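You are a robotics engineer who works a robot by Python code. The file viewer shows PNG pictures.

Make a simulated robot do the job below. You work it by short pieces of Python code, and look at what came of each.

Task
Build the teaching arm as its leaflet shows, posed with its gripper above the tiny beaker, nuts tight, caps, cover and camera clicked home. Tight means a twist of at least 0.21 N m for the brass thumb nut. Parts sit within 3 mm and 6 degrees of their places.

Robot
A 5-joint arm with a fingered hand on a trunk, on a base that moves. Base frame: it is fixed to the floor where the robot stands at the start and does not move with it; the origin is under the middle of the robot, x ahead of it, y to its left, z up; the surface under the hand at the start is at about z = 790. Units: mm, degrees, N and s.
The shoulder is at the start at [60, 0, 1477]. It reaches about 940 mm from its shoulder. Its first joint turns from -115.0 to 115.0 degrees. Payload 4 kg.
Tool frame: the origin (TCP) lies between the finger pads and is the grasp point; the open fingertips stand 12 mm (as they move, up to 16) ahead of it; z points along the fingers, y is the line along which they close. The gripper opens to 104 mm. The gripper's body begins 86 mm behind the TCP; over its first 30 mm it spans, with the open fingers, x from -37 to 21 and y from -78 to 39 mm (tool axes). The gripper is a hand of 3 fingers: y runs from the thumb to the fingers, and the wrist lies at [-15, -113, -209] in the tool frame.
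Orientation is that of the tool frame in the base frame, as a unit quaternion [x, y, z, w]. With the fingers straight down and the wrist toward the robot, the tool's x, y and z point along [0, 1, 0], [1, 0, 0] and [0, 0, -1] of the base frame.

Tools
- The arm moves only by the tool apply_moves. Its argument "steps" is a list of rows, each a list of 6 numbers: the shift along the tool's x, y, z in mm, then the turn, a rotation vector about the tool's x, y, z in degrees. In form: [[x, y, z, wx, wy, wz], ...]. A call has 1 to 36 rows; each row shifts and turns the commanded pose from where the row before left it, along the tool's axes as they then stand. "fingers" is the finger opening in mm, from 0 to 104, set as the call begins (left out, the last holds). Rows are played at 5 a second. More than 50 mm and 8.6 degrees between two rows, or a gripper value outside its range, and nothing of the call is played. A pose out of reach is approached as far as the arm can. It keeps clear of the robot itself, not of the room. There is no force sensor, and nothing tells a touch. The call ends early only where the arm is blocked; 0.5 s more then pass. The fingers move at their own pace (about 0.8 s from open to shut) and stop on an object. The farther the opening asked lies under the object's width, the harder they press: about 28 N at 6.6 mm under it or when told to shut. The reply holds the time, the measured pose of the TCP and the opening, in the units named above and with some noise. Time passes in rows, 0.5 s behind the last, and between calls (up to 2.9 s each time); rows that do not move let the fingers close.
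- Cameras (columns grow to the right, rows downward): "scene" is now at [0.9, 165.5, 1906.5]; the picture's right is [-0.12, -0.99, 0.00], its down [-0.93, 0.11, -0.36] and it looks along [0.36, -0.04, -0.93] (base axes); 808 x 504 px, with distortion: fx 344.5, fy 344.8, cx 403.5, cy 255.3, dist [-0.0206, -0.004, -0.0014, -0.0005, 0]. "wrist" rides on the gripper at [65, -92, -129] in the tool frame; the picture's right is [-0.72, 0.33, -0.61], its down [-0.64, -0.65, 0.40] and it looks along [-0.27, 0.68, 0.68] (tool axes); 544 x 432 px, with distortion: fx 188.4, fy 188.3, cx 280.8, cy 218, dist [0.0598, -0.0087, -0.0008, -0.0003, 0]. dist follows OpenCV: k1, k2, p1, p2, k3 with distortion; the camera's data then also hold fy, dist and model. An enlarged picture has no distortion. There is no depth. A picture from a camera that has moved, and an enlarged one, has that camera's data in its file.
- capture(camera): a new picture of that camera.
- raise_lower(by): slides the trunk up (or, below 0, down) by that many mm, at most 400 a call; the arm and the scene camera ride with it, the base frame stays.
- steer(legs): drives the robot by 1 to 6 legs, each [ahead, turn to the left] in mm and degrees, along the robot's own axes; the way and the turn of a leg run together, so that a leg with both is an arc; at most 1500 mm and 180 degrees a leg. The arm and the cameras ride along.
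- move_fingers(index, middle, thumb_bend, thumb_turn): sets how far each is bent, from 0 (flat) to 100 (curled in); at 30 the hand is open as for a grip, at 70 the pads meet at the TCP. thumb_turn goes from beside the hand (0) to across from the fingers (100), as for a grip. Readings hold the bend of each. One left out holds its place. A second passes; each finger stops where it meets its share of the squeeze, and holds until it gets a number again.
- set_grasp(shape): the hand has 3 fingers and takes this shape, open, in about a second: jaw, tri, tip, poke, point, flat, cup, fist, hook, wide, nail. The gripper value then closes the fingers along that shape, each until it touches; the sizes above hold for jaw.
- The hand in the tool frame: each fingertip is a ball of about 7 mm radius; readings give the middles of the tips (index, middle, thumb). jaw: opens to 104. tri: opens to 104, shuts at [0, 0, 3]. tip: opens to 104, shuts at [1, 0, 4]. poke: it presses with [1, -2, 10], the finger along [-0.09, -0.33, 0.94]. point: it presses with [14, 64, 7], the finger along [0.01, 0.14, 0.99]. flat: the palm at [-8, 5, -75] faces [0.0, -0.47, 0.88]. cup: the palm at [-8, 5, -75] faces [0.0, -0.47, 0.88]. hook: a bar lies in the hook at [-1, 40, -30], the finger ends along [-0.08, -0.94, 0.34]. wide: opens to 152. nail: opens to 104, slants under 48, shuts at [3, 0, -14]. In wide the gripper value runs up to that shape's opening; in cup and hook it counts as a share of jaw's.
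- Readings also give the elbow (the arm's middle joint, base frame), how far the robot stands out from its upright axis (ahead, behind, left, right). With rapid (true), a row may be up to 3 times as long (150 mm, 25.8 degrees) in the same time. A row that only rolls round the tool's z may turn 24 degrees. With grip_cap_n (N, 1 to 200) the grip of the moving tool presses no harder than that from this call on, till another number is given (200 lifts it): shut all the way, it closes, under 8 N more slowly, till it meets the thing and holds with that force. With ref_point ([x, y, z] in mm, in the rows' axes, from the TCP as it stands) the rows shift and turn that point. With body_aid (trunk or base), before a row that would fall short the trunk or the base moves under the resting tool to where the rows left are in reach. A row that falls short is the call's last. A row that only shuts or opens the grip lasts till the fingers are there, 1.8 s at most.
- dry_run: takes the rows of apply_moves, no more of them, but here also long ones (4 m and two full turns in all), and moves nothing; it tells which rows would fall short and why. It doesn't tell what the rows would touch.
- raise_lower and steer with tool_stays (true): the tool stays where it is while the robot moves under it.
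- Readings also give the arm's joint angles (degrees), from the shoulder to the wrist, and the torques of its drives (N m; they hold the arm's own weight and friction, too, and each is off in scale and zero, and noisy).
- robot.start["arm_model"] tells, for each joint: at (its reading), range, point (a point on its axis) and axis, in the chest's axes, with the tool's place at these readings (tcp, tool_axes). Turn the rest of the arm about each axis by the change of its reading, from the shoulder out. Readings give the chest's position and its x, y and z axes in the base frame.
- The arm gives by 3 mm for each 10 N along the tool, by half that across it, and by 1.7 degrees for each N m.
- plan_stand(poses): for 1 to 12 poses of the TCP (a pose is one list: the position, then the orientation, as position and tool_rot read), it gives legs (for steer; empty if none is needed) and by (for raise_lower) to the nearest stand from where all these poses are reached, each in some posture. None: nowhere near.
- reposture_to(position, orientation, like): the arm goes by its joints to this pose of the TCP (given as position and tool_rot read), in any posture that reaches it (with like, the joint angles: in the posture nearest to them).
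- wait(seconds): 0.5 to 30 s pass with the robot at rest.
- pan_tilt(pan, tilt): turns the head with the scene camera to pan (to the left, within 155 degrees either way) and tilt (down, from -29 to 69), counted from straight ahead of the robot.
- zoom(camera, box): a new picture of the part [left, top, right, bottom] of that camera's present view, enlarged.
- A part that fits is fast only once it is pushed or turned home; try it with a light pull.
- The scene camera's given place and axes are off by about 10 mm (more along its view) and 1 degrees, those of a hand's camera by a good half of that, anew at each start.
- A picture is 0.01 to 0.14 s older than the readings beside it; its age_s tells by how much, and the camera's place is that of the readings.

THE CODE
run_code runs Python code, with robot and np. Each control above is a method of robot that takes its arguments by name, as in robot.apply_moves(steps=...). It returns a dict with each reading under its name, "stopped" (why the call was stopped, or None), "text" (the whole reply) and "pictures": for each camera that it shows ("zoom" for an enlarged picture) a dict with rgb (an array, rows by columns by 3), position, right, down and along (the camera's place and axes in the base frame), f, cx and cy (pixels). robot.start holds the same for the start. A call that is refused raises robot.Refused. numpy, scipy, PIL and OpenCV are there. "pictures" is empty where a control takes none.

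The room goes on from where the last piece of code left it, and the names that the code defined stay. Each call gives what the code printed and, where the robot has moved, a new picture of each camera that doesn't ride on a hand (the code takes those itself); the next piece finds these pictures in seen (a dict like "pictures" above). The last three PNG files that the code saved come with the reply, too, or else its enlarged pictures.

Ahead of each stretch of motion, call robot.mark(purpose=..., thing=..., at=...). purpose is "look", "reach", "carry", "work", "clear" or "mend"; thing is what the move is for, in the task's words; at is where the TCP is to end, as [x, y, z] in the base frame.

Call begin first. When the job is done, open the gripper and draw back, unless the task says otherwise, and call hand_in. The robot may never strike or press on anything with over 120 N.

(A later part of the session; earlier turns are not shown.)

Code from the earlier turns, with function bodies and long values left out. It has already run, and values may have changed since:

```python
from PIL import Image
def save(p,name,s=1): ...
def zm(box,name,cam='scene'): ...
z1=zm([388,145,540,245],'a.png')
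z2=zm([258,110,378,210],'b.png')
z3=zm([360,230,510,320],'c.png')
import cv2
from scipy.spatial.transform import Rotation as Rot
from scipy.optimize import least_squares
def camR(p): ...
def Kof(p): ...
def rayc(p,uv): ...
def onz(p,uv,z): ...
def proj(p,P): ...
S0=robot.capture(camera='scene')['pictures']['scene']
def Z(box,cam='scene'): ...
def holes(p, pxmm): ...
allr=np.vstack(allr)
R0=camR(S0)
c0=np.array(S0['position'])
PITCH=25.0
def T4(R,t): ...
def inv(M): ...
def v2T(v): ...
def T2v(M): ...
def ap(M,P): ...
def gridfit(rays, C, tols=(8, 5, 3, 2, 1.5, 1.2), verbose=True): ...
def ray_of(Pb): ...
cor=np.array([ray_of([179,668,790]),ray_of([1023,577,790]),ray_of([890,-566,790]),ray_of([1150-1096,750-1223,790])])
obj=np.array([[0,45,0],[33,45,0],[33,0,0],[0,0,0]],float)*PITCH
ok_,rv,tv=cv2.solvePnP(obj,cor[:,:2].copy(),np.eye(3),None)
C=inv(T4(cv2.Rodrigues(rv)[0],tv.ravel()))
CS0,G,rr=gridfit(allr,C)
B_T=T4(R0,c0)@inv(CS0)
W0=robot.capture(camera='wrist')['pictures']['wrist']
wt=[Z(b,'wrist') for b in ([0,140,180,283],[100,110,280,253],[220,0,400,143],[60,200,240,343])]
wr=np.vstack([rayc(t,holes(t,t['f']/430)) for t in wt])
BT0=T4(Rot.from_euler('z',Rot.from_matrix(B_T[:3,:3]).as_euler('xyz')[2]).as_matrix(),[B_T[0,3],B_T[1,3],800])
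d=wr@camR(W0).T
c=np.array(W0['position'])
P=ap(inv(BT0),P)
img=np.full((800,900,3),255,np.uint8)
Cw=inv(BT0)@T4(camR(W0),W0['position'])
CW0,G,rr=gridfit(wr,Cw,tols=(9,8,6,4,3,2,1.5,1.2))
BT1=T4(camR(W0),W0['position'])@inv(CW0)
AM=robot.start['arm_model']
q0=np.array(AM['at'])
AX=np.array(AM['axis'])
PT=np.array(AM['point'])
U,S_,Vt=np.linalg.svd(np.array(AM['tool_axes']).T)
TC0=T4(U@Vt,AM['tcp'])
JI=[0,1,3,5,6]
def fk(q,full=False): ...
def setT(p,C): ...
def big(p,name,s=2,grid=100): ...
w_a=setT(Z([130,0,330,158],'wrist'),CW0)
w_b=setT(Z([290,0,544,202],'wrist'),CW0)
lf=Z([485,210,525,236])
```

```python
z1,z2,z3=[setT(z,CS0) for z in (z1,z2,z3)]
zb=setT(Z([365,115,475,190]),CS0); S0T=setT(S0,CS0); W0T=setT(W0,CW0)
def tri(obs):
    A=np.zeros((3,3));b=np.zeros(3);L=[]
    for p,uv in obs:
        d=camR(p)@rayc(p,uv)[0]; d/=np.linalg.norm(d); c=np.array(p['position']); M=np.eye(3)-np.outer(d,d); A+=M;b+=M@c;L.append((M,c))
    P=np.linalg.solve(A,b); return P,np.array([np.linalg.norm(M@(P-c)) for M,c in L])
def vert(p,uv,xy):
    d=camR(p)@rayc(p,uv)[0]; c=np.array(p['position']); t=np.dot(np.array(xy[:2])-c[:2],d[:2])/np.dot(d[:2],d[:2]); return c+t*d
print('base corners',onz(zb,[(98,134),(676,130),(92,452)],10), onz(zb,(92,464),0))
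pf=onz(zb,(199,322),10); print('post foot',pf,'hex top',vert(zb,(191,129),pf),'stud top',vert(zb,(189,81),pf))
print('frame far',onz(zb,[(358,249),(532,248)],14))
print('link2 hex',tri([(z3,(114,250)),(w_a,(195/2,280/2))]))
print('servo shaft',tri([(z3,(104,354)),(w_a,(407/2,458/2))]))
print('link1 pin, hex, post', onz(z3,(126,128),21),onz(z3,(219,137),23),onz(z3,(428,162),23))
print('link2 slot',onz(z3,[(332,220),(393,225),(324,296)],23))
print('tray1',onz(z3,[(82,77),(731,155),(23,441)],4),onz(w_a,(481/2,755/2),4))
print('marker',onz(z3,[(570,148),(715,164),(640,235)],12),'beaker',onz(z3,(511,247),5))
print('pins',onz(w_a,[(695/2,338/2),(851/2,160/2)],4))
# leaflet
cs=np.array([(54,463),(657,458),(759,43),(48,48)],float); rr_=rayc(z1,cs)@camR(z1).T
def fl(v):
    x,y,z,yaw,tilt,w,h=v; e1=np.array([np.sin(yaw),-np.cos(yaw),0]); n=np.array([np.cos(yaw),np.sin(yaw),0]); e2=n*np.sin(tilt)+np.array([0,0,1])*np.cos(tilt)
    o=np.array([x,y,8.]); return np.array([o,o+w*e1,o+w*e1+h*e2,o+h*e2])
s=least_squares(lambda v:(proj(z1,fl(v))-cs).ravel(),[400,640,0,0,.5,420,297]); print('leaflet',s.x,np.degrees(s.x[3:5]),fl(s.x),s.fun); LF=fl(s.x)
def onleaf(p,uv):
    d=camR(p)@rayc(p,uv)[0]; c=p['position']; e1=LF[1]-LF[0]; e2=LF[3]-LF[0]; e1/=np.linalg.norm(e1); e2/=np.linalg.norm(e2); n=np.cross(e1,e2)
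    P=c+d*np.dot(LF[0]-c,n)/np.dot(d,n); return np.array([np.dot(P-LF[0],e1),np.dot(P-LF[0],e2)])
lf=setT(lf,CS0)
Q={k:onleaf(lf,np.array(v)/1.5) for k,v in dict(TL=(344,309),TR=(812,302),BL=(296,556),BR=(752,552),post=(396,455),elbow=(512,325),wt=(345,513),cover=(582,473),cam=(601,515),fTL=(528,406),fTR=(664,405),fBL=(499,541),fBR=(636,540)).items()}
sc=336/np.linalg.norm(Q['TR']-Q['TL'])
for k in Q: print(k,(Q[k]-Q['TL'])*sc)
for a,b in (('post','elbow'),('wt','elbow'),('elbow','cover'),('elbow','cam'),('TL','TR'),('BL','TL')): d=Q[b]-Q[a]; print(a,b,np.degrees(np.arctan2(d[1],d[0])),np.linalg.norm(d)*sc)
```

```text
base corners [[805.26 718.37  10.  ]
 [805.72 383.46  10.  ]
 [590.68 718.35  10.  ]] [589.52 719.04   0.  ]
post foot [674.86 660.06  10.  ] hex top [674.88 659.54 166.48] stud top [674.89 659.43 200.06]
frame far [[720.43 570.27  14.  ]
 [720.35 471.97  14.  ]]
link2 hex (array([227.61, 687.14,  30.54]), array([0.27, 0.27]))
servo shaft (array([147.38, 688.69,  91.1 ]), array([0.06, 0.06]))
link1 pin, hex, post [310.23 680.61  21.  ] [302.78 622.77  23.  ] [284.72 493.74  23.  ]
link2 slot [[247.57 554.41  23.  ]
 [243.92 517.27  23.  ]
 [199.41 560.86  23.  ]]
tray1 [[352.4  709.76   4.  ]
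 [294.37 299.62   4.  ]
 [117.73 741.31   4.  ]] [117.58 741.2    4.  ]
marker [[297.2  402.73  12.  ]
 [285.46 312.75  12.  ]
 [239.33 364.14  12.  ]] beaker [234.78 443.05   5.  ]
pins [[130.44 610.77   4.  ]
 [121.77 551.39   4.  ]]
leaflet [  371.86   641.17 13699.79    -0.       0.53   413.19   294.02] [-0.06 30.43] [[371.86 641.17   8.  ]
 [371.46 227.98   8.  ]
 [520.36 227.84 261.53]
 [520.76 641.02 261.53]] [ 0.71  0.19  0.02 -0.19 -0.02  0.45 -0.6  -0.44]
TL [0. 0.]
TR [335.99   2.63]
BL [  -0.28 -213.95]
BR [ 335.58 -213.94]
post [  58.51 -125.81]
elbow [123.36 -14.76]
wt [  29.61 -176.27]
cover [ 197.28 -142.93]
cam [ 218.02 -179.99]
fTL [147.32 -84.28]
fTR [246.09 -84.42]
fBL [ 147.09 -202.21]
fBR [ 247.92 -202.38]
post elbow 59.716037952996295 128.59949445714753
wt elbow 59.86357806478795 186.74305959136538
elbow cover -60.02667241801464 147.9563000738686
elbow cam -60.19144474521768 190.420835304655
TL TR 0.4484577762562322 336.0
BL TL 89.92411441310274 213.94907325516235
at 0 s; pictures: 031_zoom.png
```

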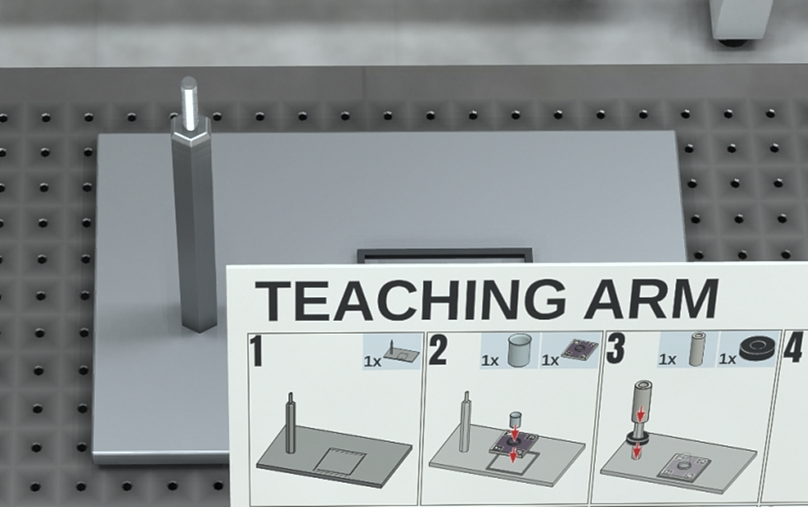

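```python
robot.mark(purpose='look',thing='floor behind and left of the robot',at=[118,285,1028])
r=robot.pan_tilt(pan=140,tilt=58); print(r['text'])
S1=robot.capture(camera='scene')['pictures']['scene']; print({k:v for k,v in S1.items() if k!='rgb'}); save(S1,'a.png',2)
```

```text
clock: 2.7
position: [118.3, 285.5, 1027.8]
tool_rot: [0.872, -0.1, 0.038, -0.478]
finger_gap: 103.4
shape: jaw
bend: [30.0, 30.0, 30.0, 97.0]
fingertips: [[5.5, 58.0, 3.3], [-10.9, 58.6, 3.8], [0.0, -58.7, 1.8]]
joint angles: [97.9, 142.7, 0.0, 141.8, 0.0, -84.2, 4.6]
joint torques: [-0.3, -0.88, -0.05, 7.57, -0.1, 0.37, -0.01]
elbow: [34.3, -173.7, 1182.1]
trunk travel left (down, up): [-990.0, 0.0]
robot x, y, heading: [0.5, -1.0, -0.1]
stands out: [286.0, 286.0, 328.0, 326.0]
chest position: [0.0, -0.5, 1476.3]
chest axes: [[1.0, 0.0, 0.0], [0.0, 1.0, -0.0001], [0.0, 0.0001, 1.0]]
head pan, tilt: [140.0, 57.9]
{'position': array([-118.9,  222.6, 1919.6]), 'right': array([0.64, 0.77, 0.  ]), 'down': array([ 0.65, -0.55, -0.53]), 'along': array([-0.41,  0.34, -0.85]), 'f': 344.5, 'cx': 403.5, 'cy': 255.3, 'fy': 344.8, 'dist': array([-0.02, -0.  , -0.  , -0.  ,  0.  ]), 'model': 'radial', 'age_s': 0.042}
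at 3 s; pictures: scene, a.png
```

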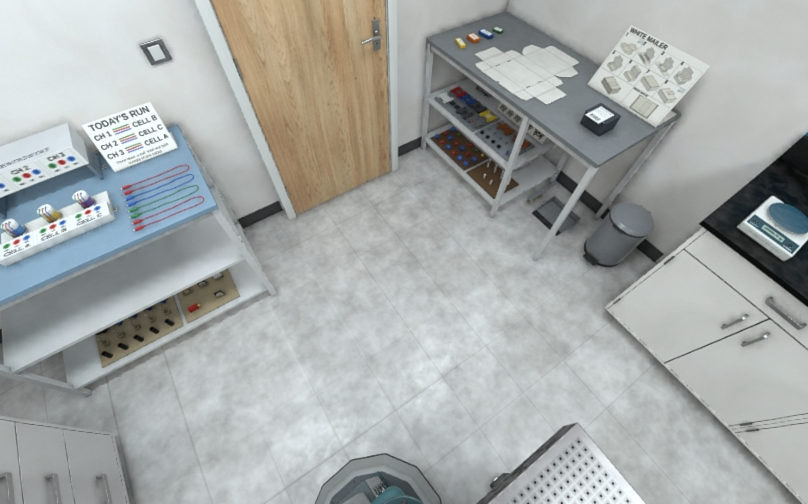

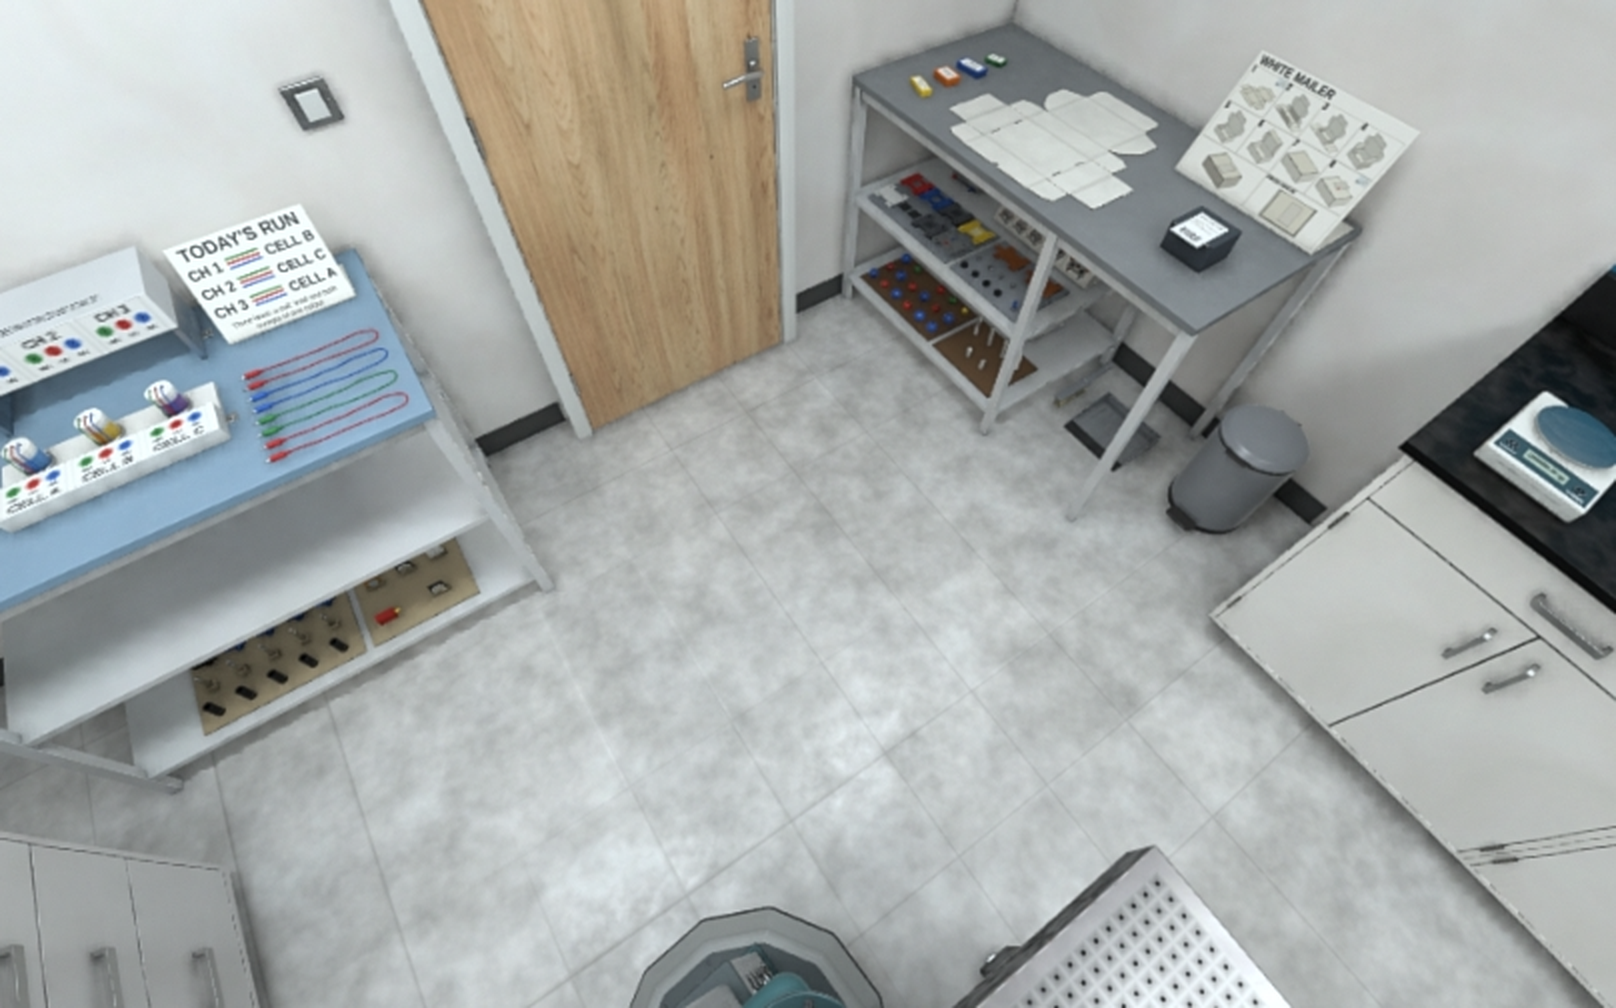

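```python
def rescale(C,k): D=C.copy(); D[:3,3]*=k; return D
PITCH=25.4; CS0=rescale(CS0,25.4/25); CW0=rescale(CW0,25.4/25); LF=LF*25.4/25
def flat(M):
    y=np.arctan2(M[1,0]-M[0,1],M[0,0]+M[1,1]); return y
Ba=T4(R0,c0)@inv(CS0); Bb=T4(camR(W0),W0['position'])@inv(CW0)
print(np.degrees(flat(Ba)),np.degrees(flat(Bb)))
yaw=np.radians(-6.6); Rz=Rot.from_euler('z',yaw).as_matrix()
print(c0-Rz@CS0[:3,3], W0['position']-Rz@CW0[:3,3])
BT=T4(Rz,W0['position']-Rz@CW0[:3,3]); TB=inv(BT)
print('robot in table',ap(TB,[0,0,0]))
for n,uv,z in [('bench leg1',(547,590),0),('bench leg2',(176,792),0),('door',(585,437),0),('door2',(790,342),0),('tbl leg',(1071,520),0),('bin',(1175,525),0),('cab',(1213,616),100),('cabtop',(1402,445),900),('cabtop',(1615,610),900),('rcab',(232,870),100),('foot',(985,968),0),('foot',(1015,947),0),('tblcorner',(1155,846),800),('tblcorner low',(1128,853),740)]:
    print(n,ap(TB,onz(S1,np.array(uv)/2-0.25,z)))
for z in (100,200,300):
  print(z,[onz(S1,np.array(uv)/2-0.25,z)[:2].round() for uv in [(632,1000),(645,968),(700,920),(770,907),(835,935),(878,992)]])
for n,uv,z in [('far cab L',(598,240),0),('far cab M',(940,242),0),('far cab R',(1275,242),0),('far cab L top',(493,0),800),('left cab near',(203,828),100),('left cab far',(410,68),100),('left top',(0,345),900),('left top',(158,0),900),('right cab',(1310,200),900),('right cab2',(1590,1000),900),('beaker base',(606,424),800),('beaker top',(593,399),900)]:
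    print(n,ap(TB,onz(S0,np.array(uv)/2-0.25,z)))
z=Z([440,410,580,498]); save(z,'a.png')
z=Z([300,430,460,503]); save(z,'b.png')
```

```text
-6.206754353584901 -6.907552085200984
[  44.18 -483.15  796.4 ] [  35.72 -481.57  800.69]
robot in table [ -90.83  474.27 -800.69]
bench leg1 [-1440.58   517.88  -800.69]
bench leg2 [-1426.65  -553.51  -800.69]
door [-1928.32   858.84  -800.69]
door2 [-1922.14  1714.9   -800.69]
tbl leg [-733.78 2045.07 -800.69]
bin [-530.52 2316.98 -800.69]
cab [-247.45 2084.9  -700.69]
cabtop [-268.23 2054.91   99.31]
cabtop [ 138.17 2047.76   99.31]
rcab [-1097.09  -399.58  -700.69]
foot [  47.06  995.2  -800.69]
foot [  54.54 1082.45 -800.69]
tblcorner [ -45.46 1175.52   -0.69]
tblcorner low [ -52.26 1159.25  -60.69]
100 [array([-274., -146.]), array([-306.,  -91.]), array([-304.,   58.]), array([-222.,  197.]), array([-84., 275.]), array([ 59., 275.])]
200 [array([-266., -126.]), array([-296.,  -74.]), array([-294.,   67.]), array([-217.,  198.]), array([-85., 272.]), array([ 49., 272.])]
300 [array([-257., -105.]), array([-286.,  -57.]), array([-284.,   76.]), array([-211.,  200.]), array([-87., 269.]), array([ 39., 269.])]
far cab L [1660.19 1361.92 -800.69]
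far cab M [1641.15  159.18 -800.69]
far cab R [ 1643.18 -1039.34  -800.69]
far cab L top [1681.04 1402.14   -0.69]
left cab near [-226.24 2113.29 -700.69]
left cab far [2420.59 2139.38 -700.69]
left top [ 612.56 2090.73   99.31]
left top [1563.92 2133.93   99.31]
right cab [ 920.43 -345.29   99.31]
right cab2 [-404.68 -369.74   99.31]
beaker base [493.36 999.57  -0.69]
beaker top [486.4  993.5   99.31]
at 3 s; pictures: a.png, b.png
```

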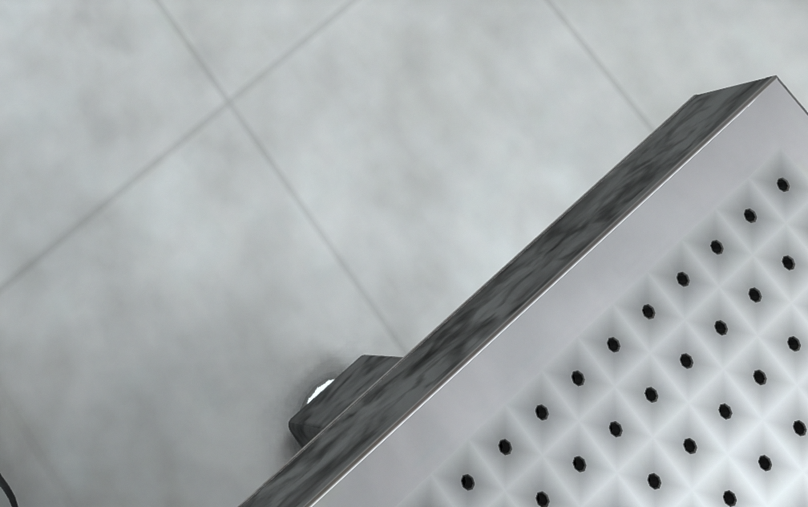

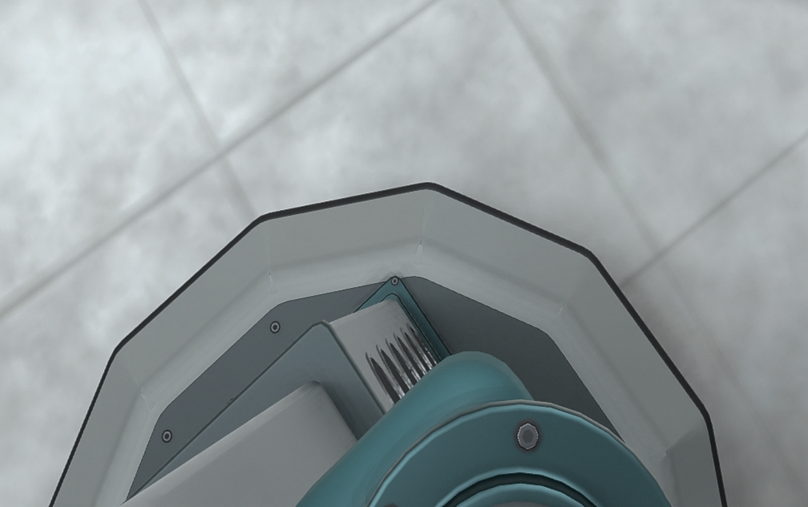

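```python
wb=setT(w_b,T4(camR(W0),W0['position']))
for uv in [(390,370),(1088,20),(320,468),(1088,200),(200,608),(760,605),(145,668),(330,718),(770,605),(1088,245),(632,748)]:
    d=camR(wb)@rayc(wb,np.array(uv)/2)[0]; c=wb['position']
    print(uv,[ (c+d*(x-c[0])/d[0]).round() for x in (-44,-20,0)])
```

```text
(390, 370) [array([ -44., -111.,  489.]), array([-20., -75., 565.]), array([  0., -45., 629.])]
(1088, 20) [array([ -44., -113.,  869.]), array([-20., -76., 903.]), array([  0., -46., 931.])]
(320, 468) [array([-44., -40., 479.]), array([-20., -12., 556.]), array([  0.,  11., 620.])]
(1088, 200) [array([-44., -40., 917.]), array([-20., -12., 945.]), array([  0.,  11., 969.])]
(200, 608) [array([-44.,  73., 414.]), array([-20.,  88., 498.]), array([  0., 102., 569.])]
(760, 605) [array([-44.,  77., 920.]), array([-20.,  92., 948.]), array([  0., 105., 972.])]
(145, 668) [array([-44., 132., 370.]), array([-20., 141., 459.]), array([  0., 149., 533.])]
(330, 718) [array([-44., 138., 733.]), array([-20., 147., 782.]), array([  0., 154., 823.])]
(770, 605) [array([-44.,  77., 923.]), array([-20.,  92., 951.]), array([ -0., 105., 974.])]
(1088, 245) [array([-44., -25., 927.]), array([-20.,   2., 955.]), array([  0.,  24., 977.])]
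(632, 748) [array([-44., 126., 917.]), array([-20., 136., 946.]), array([  0., 144., 969.])]
at 3 s; pictures: none, as the robot has not moved
```

```python
def sim(p,legs):
    x,y,h=p; out=[]
    for a,t in legs:
        th=np.radians(t); c=a if abs(th)<1e-6 else a*2*np.sin(th/2)/th
        x+=c*np.cos(np.radians(h)+th/2); y+=c*np.sin(np.radians(h)+th/2); h+=t; out.append((x,y,h))
    return np.array(out)
legs=[[-330,30],[100,53.4],[720,0],[628,-90],[420,0]]
P_=sim((-91,474,6.5),legs); print(P_)
robot.mark(purpose='reach',thing='far side of the table, for the base plate and the parts',at=ap(BT,[P_[-1,0]+118,P_[-1,1]+285,228]).round().tolist())
r=robot.steer(legs=legs); print(r['text'])
r=robot.pan_tilt(pan=-62,tilt=48); LAST=r
S2=robot.capture(camera='scene')['pictures']['scene']; save(S2,'a.png',2)
```

```text
[[-394.54  354.43   36.5 ]
 [-351.07  440.49   89.9 ]
 [-349.81 1160.49   89.9 ]
 [  50.68 1559.59   -0.1 ]
 [ 470.68 1558.86   -0.1 ]]
clock: 17.2
position: [815.4, 1291.1, 1028.1]
tool_rot: [0.865, -0.147, 0.064, -0.475]
finger_gap: 103.4
shape: jaw
bend: [30.0, 30.0, 30.0, 97.0]
fingertips: [[5.5, 58.0, 3.3], [-10.9, 58.6, 3.8], [0.0, -58.7, 1.8]]
joint angles: [97.9, 142.7, 0.0, 141.8, 0.0, -84.2, 4.7]
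joint torques: [-0.22, -0.92, -0.11, 7.51, -0.1, 0.32, 0.03]
elbow: [685.2, 844.4, 1186.0]
trunk travel left (down, up): [-990.0, 0.0]
robot x, y, heading: [671.1, 1020.5, -6.3]
stands out: [286.0, 286.0, 328.0, 326.0]
chest position: [668.1, 1018.8, 1478.3]
chest axes: [[0.9943, -0.1066, -0.0006], [0.1066, 0.9943, -0.0001], [0.0006, 0.0, 1.0]]
head pan, tilt: [140.0, 57.9]
cut short: leg 4
at 21 s; pictures: scene, a.png
```

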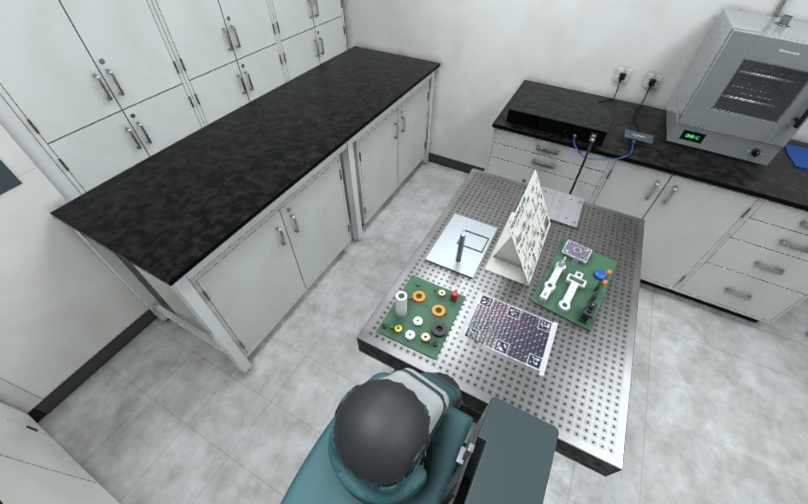

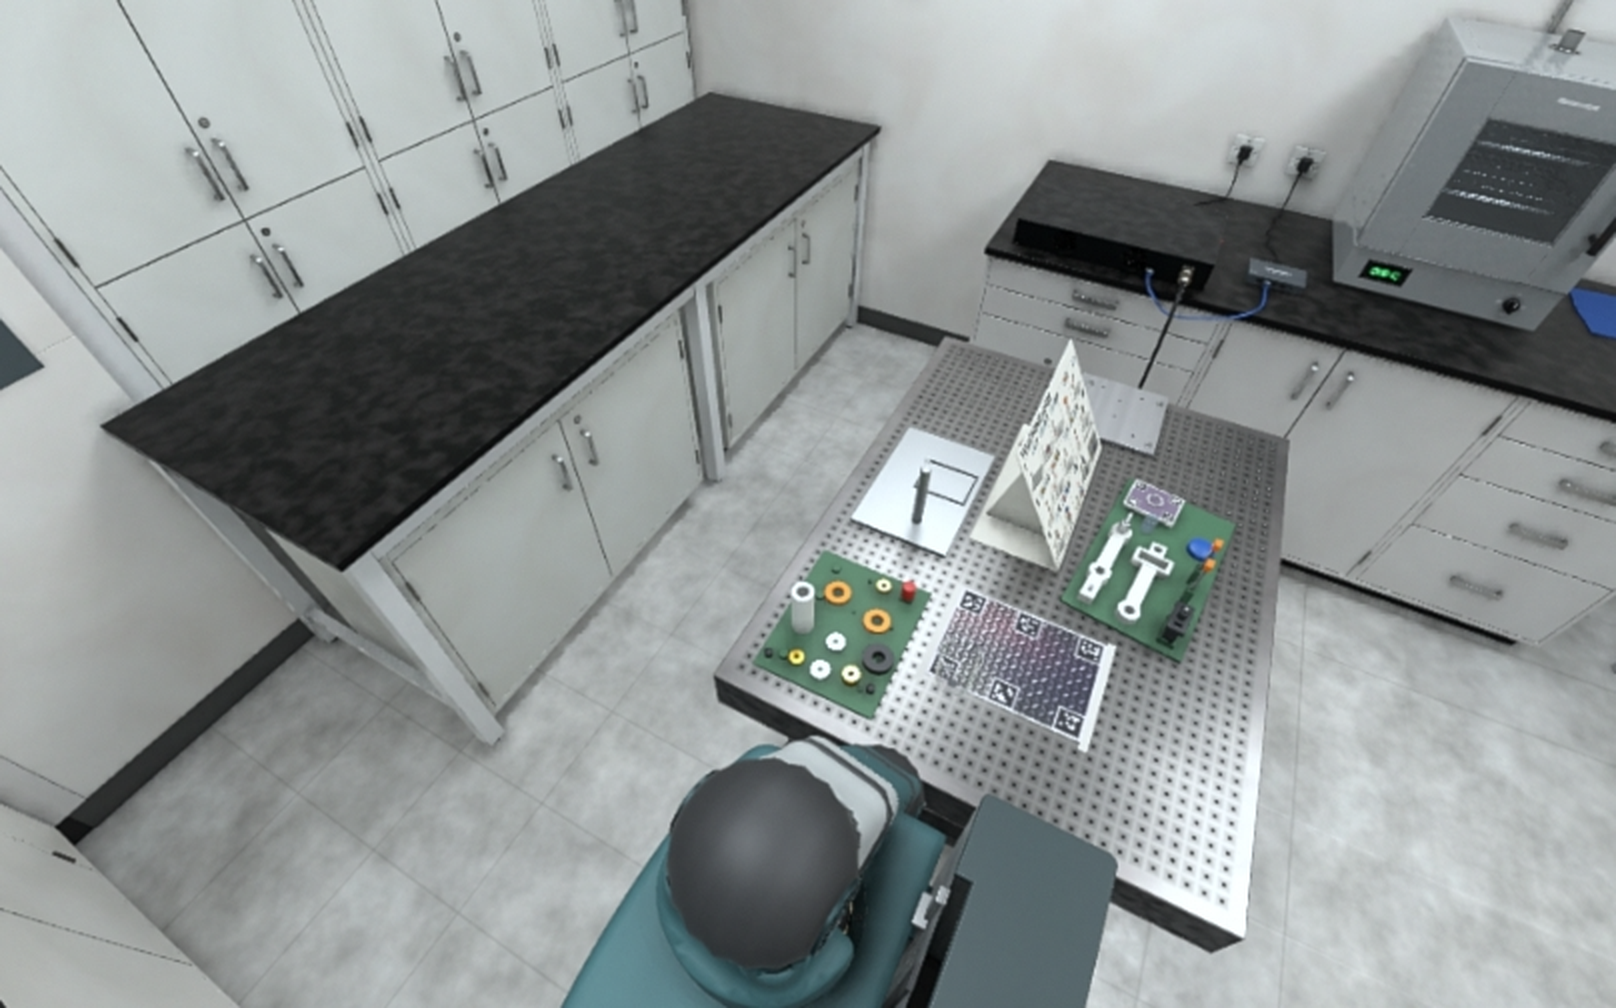

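```python
print(LAST['text'])
def Cof(p): return T4(camR(p),p['position'])
def grid_rays(tiles,C):
    out=[]
    for t in tiles:
        d=C[:3,:3]@rayc(t,[t['rgb'].shape[1]/2,t['rgb'].shape[0]/2])[0]
        dep=np.clip(-C[2,3]/min(d[2],-0.05),100,2000)
        h=holes(t,t['f']/dep)
        if len(h): out.append(rayc(t,h))
    return np.vstack(out)
def coarse(rays,C,rng=12,yr=1.2):
    # search the shift and turn that lay the most blobs on the grid
    best=(-1,None)
    d=rays@C[:3,:3].T; d=d[d[:,2]<-0.3]
    for dz in (0,):
      P=(C[:3,3]+d*((-C[2,3]-dz)/d[:,2])[:,None])[:,:2]; P=P[(P[:,0]>-20)&(P[:,0]<860)&(P[:,1]>-20)&(P[:,1]<1165)]; m=P.mean(0)
      for a in np.radians(np.arange(-yr,yr+.01,0.2)):
        R=np.array([[np.cos(a),-np.sin(a)],[np.sin(a),np.cos(a)]]); Q=(P-m)@R.T+m
        e=np.exp(2j*np.pi*Q/PITCH).mean(0); sc=np.abs(e).sum()
        if sc>best[0]: best=(sc,a,-np.angle(e)*PITCH/2/np.pi,m)
    sc,a,sh,m=best; Rz=Rot.from_euler('z',a).as_matrix(); m3=np.r_[m,0]
    return T4(Rz,m3-Rz@m3+np.r_[sh,0])@C,sc,sh
tl=[Z([x,y,x+140,y+87]) for x,y in ((420,160),(520,200),(400,250),(520,290),(370,310),(500,370))]
C=TB@Cof(S2); rs=grid_rays(tl,C); C1,sc,sh=coarse(rs,C); print(sc,sh)
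CS2,G,rr=gridfit(rs,C1,tols=(6,4,3,2,1.5,1.2)); print(CS2,C)
y1=setT(Z([365,270,480,362]),CS2); y2=setT(Z([520,232,630,332]),CS2); y3=setT(Z([415,205,510,282]),CS2)
def drawgrid(p,s=1.5):
    im=cv2.resize(p['rgb'],None,fx=s,fy=s,interpolation=cv2.INTER_CUBIC)
    g=np.array([[i*PITCH,j*PITCH,0] for i in range(34) for j in range(46)]); ok=((g-p['position'])@p['along'])>50
    for u in proj(p,g[ok]):
        if abs(u).max()<5000: cv2.circle(im,tuple(((u+.5)*s-.5).round().astype(int).tolist()),2,(255,0,0),-1)
    return im
save(drawgrid(y1),'a.png'); save(y2,'b.png',1.5); save(y3,'c.png',1.5)
```

```text
clock: 20.5
position: [816.3, 1290.7, 1027.5]
tool_rot: [0.865, -0.147, 0.064, -0.475]
finger_gap: 103.4
shape: jaw
bend: [30.0, 30.0, 30.0, 97.0]
fingertips: [[5.5, 58.0, 3.3], [-10.9, 58.6, 3.8], [0.0, -58.7, 1.8]]
joint angles: [97.9, 142.7, 0.0, 141.8, 0.0, -84.2, 4.7]
joint torques: [-0.24, -1.0, 0.11, 7.68, -0.08, 0.35, -0.02]
elbow: [685.2, 844.4, 1186.0]
trunk travel left (down, up): [-990.0, 0.0]
robot x, y, heading: [671.1, 1020.5, -6.3]
stands out: [286.0, 286.0, 328.0, 326.0]
chest position: [668.3, 1019.3, 1477.7]
chest axes: [[0.9943, -0.1064, 0.0], [0.1064, 0.9943, -0.0001], [0.0, 0.0001, 1.0]]
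head pan, tilt: [-62.0, 48.0]
0.7134636676833104 [-12.44   7.75]
grid 837 of 1964 rms mm 0.25
[[  -0.88   -0.36    0.3   449.27]
 [  -0.47    0.66   -0.59 1674.78]
 [   0.01   -0.67   -0.75 1137.75]
 [   0.      0.      0.      1.  ]] [[  -0.88   -0.35    0.32  436.55]
 [  -0.48    0.65   -0.59 1658.54]
 [   0.     -0.67   -0.74 1133.31]
 [   0.      0.      0.      1.  ]]
at 21 s; pictures: a.png, b.png, c.png
```

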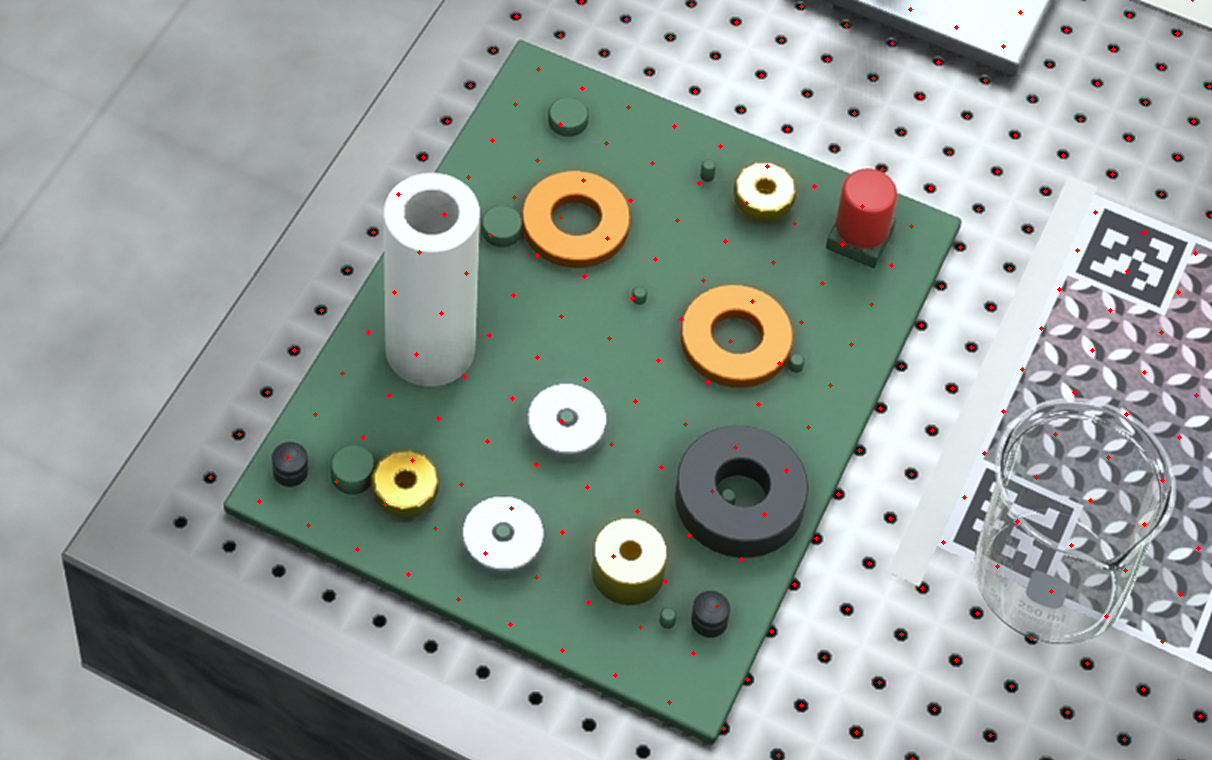

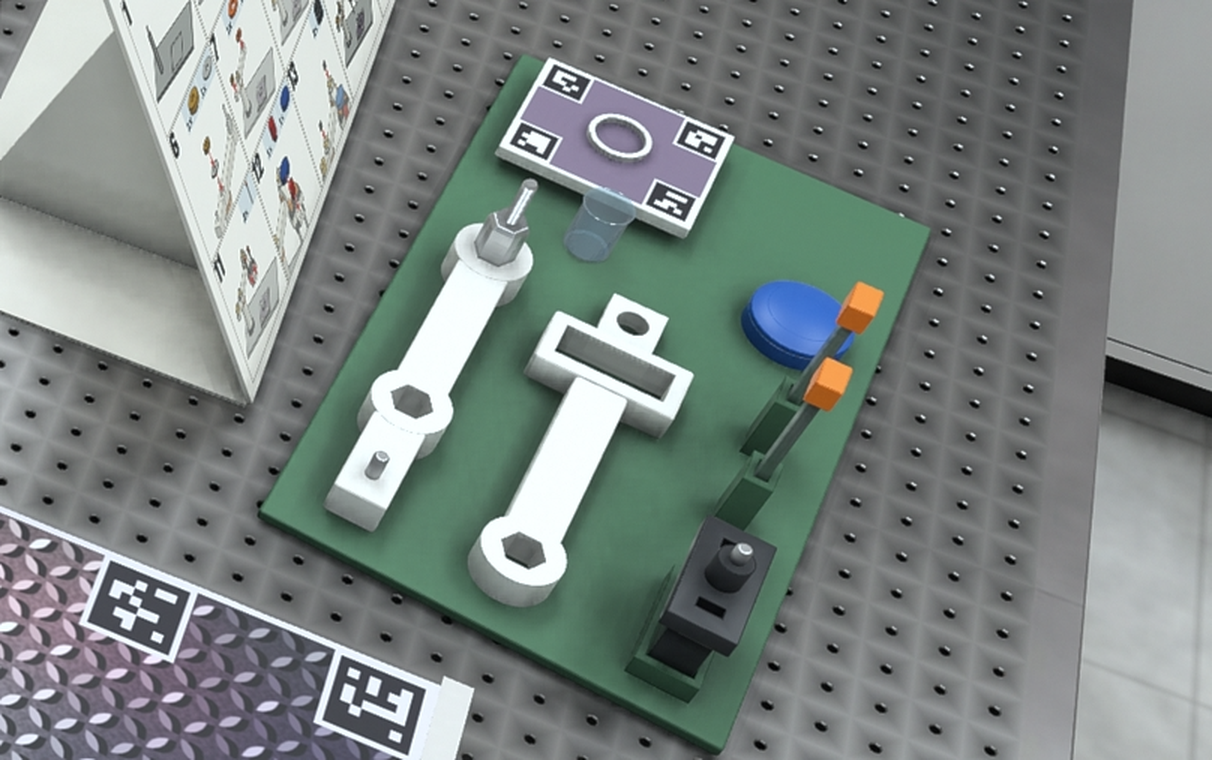

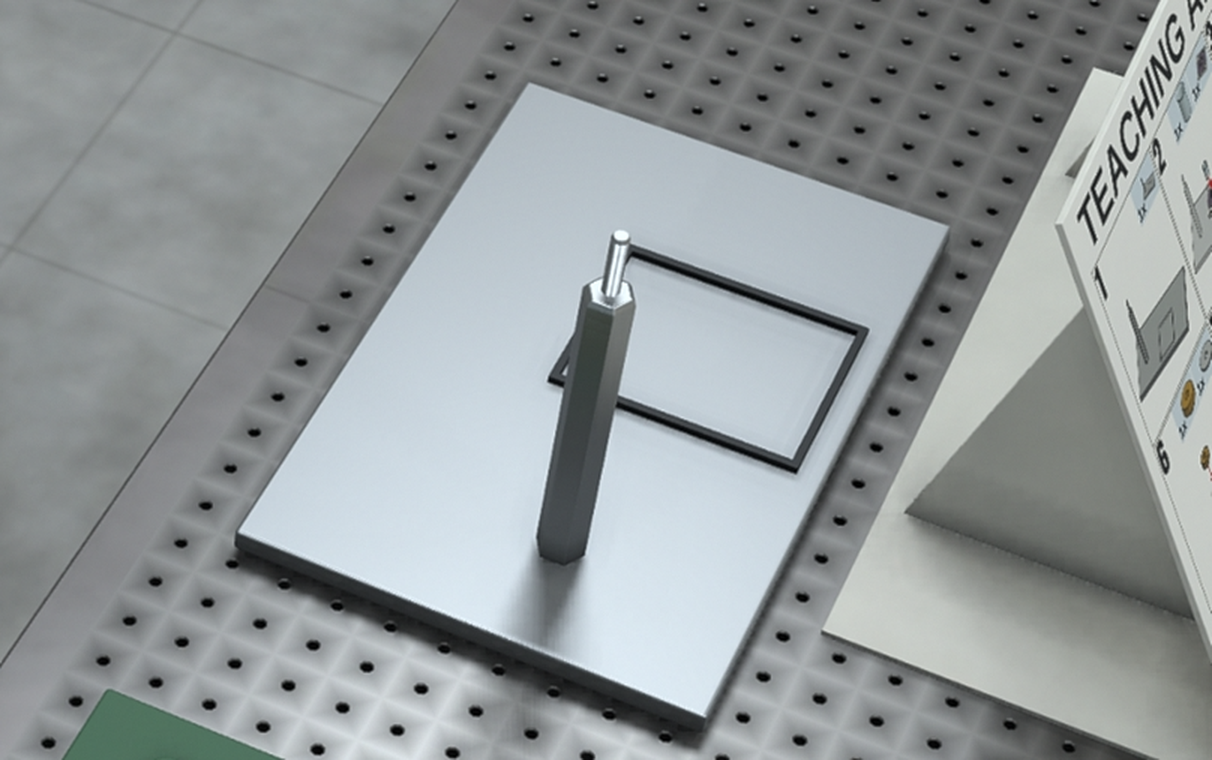

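```python
z1,z2,z3,zb=[setT(z,CS0) for z in (z1,z2,z3,zb)]; w_a=setT(w_a,CW0); W0T=setT(W0,CW0)
def u(x,y,s=1.5): return ((x+.5)/s-.5,(y+.5)/s-.5)
def circ3(c,r,n=48,a0=0): a=np.linspace(0,2*np.pi,n,endpoint=False)+a0; return np.c_[c[0]+r*np.cos(a),c[1]+r*np.sin(a),np.full(n,c[2])]
def dia(p,c,wpx): return wpx*np.dot(np.array(c)-p['position'],p['along'])/p['f']
items={'tube':((283,69),(431,211),94),'ringA':((442,194),(576,215),108),'ringB':((402,298),(737,332),112),'spacer':((293,333),(742,482),130),
'nutA':((220,186),(405,479),66),'nutB':((507,269),(765,186),61),'weight':((219,297),(630,550),72),'washA':((212,244),(503,533),81),'washB':((299,243),(567,418),79),
'cam':((501,305),(869,189),56),'capA':((209,134),(289,456),35),'capB':((209,350),(711,605),37),'trayFL':((182,127),(224,507),0),'trayNR':((555,382),(961,219),0),'trayNL':((148,389),(714,740),0)}
POS={}
for k,(a,b,w) in items.items():
    P,e=tri([(z2,a),(y1,u(*b))]); POS[k]=P; print(k,P,e,'dia %.1f'%dia(y1,P,w/1.5))
for k,a,b in [('l1 pin top',(126,116),(382,457)),('l1 hex',(219,137),(412,401)),('l1 stud top',(436,129),(530,185)),('l1 hextop',(431,148),(509,225)),('l2 hex',(114,250),(524,549)),('slot c1',(332,220),(544,346)),('slot c2',(393,225),(556,311)),('shaft',(104,354),(742,550)),('mk c1',(570,148),(498,147)),('mk c2',(715,164),(550,58)),('mk ring',(640,234),(620,135)),('beaker bot',(511,247),(588,242)),('beaker top',(519,230),(611,208)),('tray',(82,77),(259,511))]:
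    P,e=tri([(z3,a),(y2,u(*b))]); POS[k]=P; print(k,P,e)
for k,a,b in [('stud top',(189,80),(621,237)),('hex top',(191,129),(609,292)),('base FL',(98,134),(235,534)),('base FR',(676,130),(528,83)),('base NL',(92,452),(705,717)),('frame FL',(358,249),(549,377))]:
    P,e=tri([(zb,a),(y3,u(*b))]); POS[k]=P; print(k,P,e)
print(onz(y3,[u(549,377),u(797,468),u(869,327),u(630,243)],POS['frame FL'][2]))
print(onz(y2,[u(498,147),u(550,58),u(734,137),u(686,229)],POS['mk c1'][2]))
print('cover',onz(y2,u(799,317),16),'slot',onz(y2,[u(544,346),u(556,311),u(693,371),u(669,418),u(633,322)],30))
print('leaflet foot',onz(y3,[u(823,631),u(1093,69)],2))
```

```text
tube [ 792.33 1023.25   97.55] [5.33 5.33] dia 42.0
ringA [762.53 926.75  -6.34] [5.55 5.55] dia 53.1
ringB [665.77 950.91  -6.07] [6.03 6.03] dia 53.3
spacer [ 629.88 1027.9     1.72] [6.08 6.08] dia 59.0
nutA [ 765.66 1097.9     0.14] [6.18 6.18] dia 30.0
nutB [686.68 871.15   0.52] [5.95 5.95] dia 30.1
weight [ 659.26 1084.97    6.  ] [6.13 6.13] dia 32.0
washA [ 714.67 1099.47   -3.59] [5.9 5.9] dia 36.4
washB [ 715.35 1032.85   -3.68] [5.66 5.66] dia 36.6
cam [636.03 868.21  27.26] [5.46 5.46] dia 26.9
capA [ 817.62 1112.41   -1.16] [5.42 5.42] dia 16.0
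capB [ 617.12 1089.51   -0.04] [5.72 5.72] dia 16.3
trayFL [ 836.2  1141.32  -16.1 ] [6.43 6.43] dia 0.0
trayNR [596.17 832.93 -14.66] [5.81 5.81] dia 0.0
trayNL [ 592.96 1138.07  -16.07] [6.73 6.73] dia 0.0
l1 pin top [314.53 694.09  28.43] [6.29 6.29]
l1 hex [306.05 635.41  13.29] [5.82 5.82]
l1 stud top [287.43 504.56  70.76] [5.64 5.64]
l1 hextop [287.5  504.21  37.04] [6.27 6.27]
l2 hex [233.09 701.73   8.75] [5.69 5.69]
slot c1 [249.33 565.23  16.15] [5. 5.]
slot c2 [247.3  527.03   7.93] [6.14 6.14]
shaft [150.06 703.83  70.36] [6.04 6.04]
mk c1 [299.61 410.57   4.95] [5.39 5.39]
mk c2 [286.4  319.6    6.55] [6.06 6.06]
mk ring [238.41 373.12  12.03] [5.89 5.89]
beaker bot [237.05 451.11  -5.81] [5.4 5.4]
beaker top [236.65 451.48  26.38] [6.44 6.44]
tray [359.73 725.11 -13.38] [6.05 6.05]
stud top [695.04 672.75 185.62] [5.64 5.64]
hex top [694.88 672.34 152.23] [4.36 4.36]
base FL [827.34 733.53  -8.7 ] [5.73 5.73]
base FR [826.12 388.72  -6.23] [5.34 5.34]
base NL [604.41 733.63  -6.26] [6.01 6.01]
frame FL [738.   581.05  -2.04] [5.7 5.7]
[[733.15 586.52  -2.04]
 [612.13 586.01  -2.04]
 [612.14 483.56  -2.04]
 [732.43 484.07  -2.04]]
[[295.61 415.42   4.95]
 [281.79 323.49   4.95]
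 [171.93 339.1    4.95]
 [186.35 429.47   4.95]]
cover [123.1  479.53  16.  ] slot [[248.01 582.77  30.  ]
 [246.67 554.26  30.  ]
 [173.35 561.9   30.  ]
 [179.95 601.24  30.  ]
 [207.73 542.01  30.  ]]
leaflet foot [[569.65 675.99   2.  ]
 [570.24 256.01   2.  ]]
at 21 s; pictures: none, as the robot has not moved
```

```python
CS2[1,3]-=PITCH
CS2,G,rr=gridfit(rs,CS2,tols=(2,1.5,1.2)); y1,y2,y3=[setT(y,CS2) for y in (y1,y2,y3)]
for k,(a,b,w) in items.items():
    P,e=tri([(z2,a),(y1,u(*b))]); POS[k]=P; print(k,P,e,'dia %.1f'%dia(y1,P,w/1.5))
for k,a,b in [('l1 pin top',(126,116),(382,457)),('l1 hex',(219,137),(412,401)),('l1 stud top',(436,129),(530,185)),('l1 hextop',(431,148),(509,225)),('l2 hex',(114,250),(524,549)),('slot c1',(332,220),(544,346)),('slot c2',(393,225),(556,311)),('shaft',(104,354),(742,550)),('mk c1',(570,148),(498,147)),('mk c2',(715,164),(550,58)),('mk ring',(640,234),(620,135)),('beaker bot',(511,247),(588,242)),('beaker top',(519,230),(611,208)),('tray',(82,77),(259,511))]:
    P,e=tri([(z3,a),(y2,u(*b))]); POS[k]=P; print(k,P,e)
for k,a,b in [('stud top',(189,80),(621,237)),('hex top',(191,129),(609,292)),('base FL',(98,134),(235,534)),('base FR',(676,130),(528,83)),('base NL',(92,452),(705,717)),('frame FL',(358,249),(549,377))]:
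    P,e=tri([(zb,a),(y3,u(*b))]); POS[k]=P; print(k,P,e)
print(onz(y3,[u(549,377),u(797,468),u(869,327),u(630,243)],POS['frame FL'][2]))
print(onz(y2,[u(498,147),u(550,58),u(734,137),u(686,229)],POS['mk c1'][2]))
print('cover',onz(y2,u(799,317),16),'slot',onz(y2,[u(544,346),u(556,311),u(693,371),u(669,418),u(633,322)],31))
print('leaflet foot',onz(y3,[u(823,631),u(1093,69)],2))
S2T=setT(S2,CS2)
for n,uv,z in [('far top corner',(342,570),100),('far top end',(880,128),100),('far leg',(497,740),-800),('far leg2',(716,480),-800),('far leg3',(850,325),-800),('rcab',(985,250),100)]:
    print(n,onz(S2T,u(*uv,2),z))
print('robot by odometry',ap(TB,[668.3,1019.3,800]),' camera given',ap(TB,S2['position']),'camera fit',CS2[:3,3])
save(Z([555,235,600,270]),'a.png',1.5); save(Z([575,265,620,325]),'b.png',1.5); save(Z([395,315,445,352]),'c.png',1.5)
```

```text
grid 870 of 1964 rms mm 0.25
tube [ 780.83 1014.38  117.55] [0.14 0.14] dia 41.1
ringA [751.8  919.51  15.17] [0. 0.] dia 51.9
ringB [656.87 943.08  15.3 ] [0.3 0.3] dia 52.1
spacer [ 621.55 1018.54   23.09] [0.24 0.24] dia 57.7
nutA [ 754.53 1087.35   22.05] [0.48 0.48] dia 29.3
nutB [677.54 864.85  21.55] [0.33 0.33] dia 29.4
weight [ 650.27 1074.54   27.51] [0.29 0.29] dia 31.3
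washA [ 704.56 1088.82   18.27] [0.12 0.12] dia 35.6
washB [ 705.35 1023.51   18.  ] [0.06 0.06] dia 35.8
cam [627.87 861.93  47.7 ] [0.2 0.2] dia 26.4
capA [ 805.39 1101.62   20.98] [0.21 0.21] dia 15.6
capB [ 608.94 1078.91   21.49] [0.18 0.18] dia 15.9
trayFL [ 823.54 1129.94    6.42] [0.77 0.77] dia 0.0
trayNR [588.77 827.17   6.37] [0.07 0.07] dia 0.0
trayNL [ 585.18 1126.45    5.79] [0.74 0.74] dia 0.0
l1 pin top [312.29 690.41  48.04] [0.3 0.3]
l1 hex [303.99 632.72  32.99] [0.14 0.14]
l1 stud top [285.88 503.96  88.79] [0.21 0.21]
l1 hextop [285.91 503.62  55.73] [0.39 0.39]
l2 hex [232.19 697.81  28.89] [0.39 0.39]
slot c1 [248.28 563.66  35.61] [0.97 0.97]
slot c2 [246.32 526.06  27.37] [0.17 0.17]
shaft [150.6  699.8   89.46] [0.1 0.1]
mk c1 [297.88 411.4   23.85] [0.4 0.4]
mk c2 [284.98 321.68  24.98] [0.32 0.32]
mk ring [237.7  374.46  30.69] [0.03 0.03]
beaker bot [236.27 451.32  13.6 ] [0.52 0.52]
beaker top [235.92 451.66  45.12] [0.52 0.52]
tray [356.65 720.93   7.13] [0.07 0.07]
stud top [686.44 670.21 202.4 ] [0.5 0.5]
hex top [686.22 669.76 169.66] [0.82 0.82]
base FL [815.8  729.87  12.26] [0.47 0.47]
base FR [815.53 390.5   13.19] [0.42 0.42]
base NL [597.04 729.66  14.26] [0.38 0.38]
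frame FL [728.53 579.8   17.99] [0.44 0.44]
[[728.15 580.23  17.99]
 [609.26 579.73  17.99]
 [609.27 479.08  17.99]
 [727.45 479.58  17.99]]
[[298.17 411.04  23.85]
 [284.58 320.64  23.85]
 [176.56 335.99  23.85]
 [190.74 424.85  23.85]]
cover [123.1  454.13  16.  ] slot [[248.19 558.36  31.  ]
 [246.85 529.87  31.  ]
 [173.61 537.51  31.  ]
 [180.19 576.81  31.  ]
 [207.95 517.63  31.  ]]
leaflet foot [[569.64 650.59   2.  ]
 [570.24 230.61   2.  ]]
far top corner [1569.57 1372.41  100.  ]
far top end [ 1586.84 -1156.79   100.  ]
far leg [1615.14 1329.37 -800.  ]
far leg2 [1630.72  136.27 -800.  ]
far leg3 [ 1633.02 -1088.05  -800.  ]
rcab [ 894.7  -389.39  100.  ]
robot by odometry [ 455.89 1563.63   -0.69]  camera given [ 436.55 1658.54 1133.31] camera fit [ 449.23 1649.36 1137.72]
at 21 s; pictures: a.png, b.png, c.png
```

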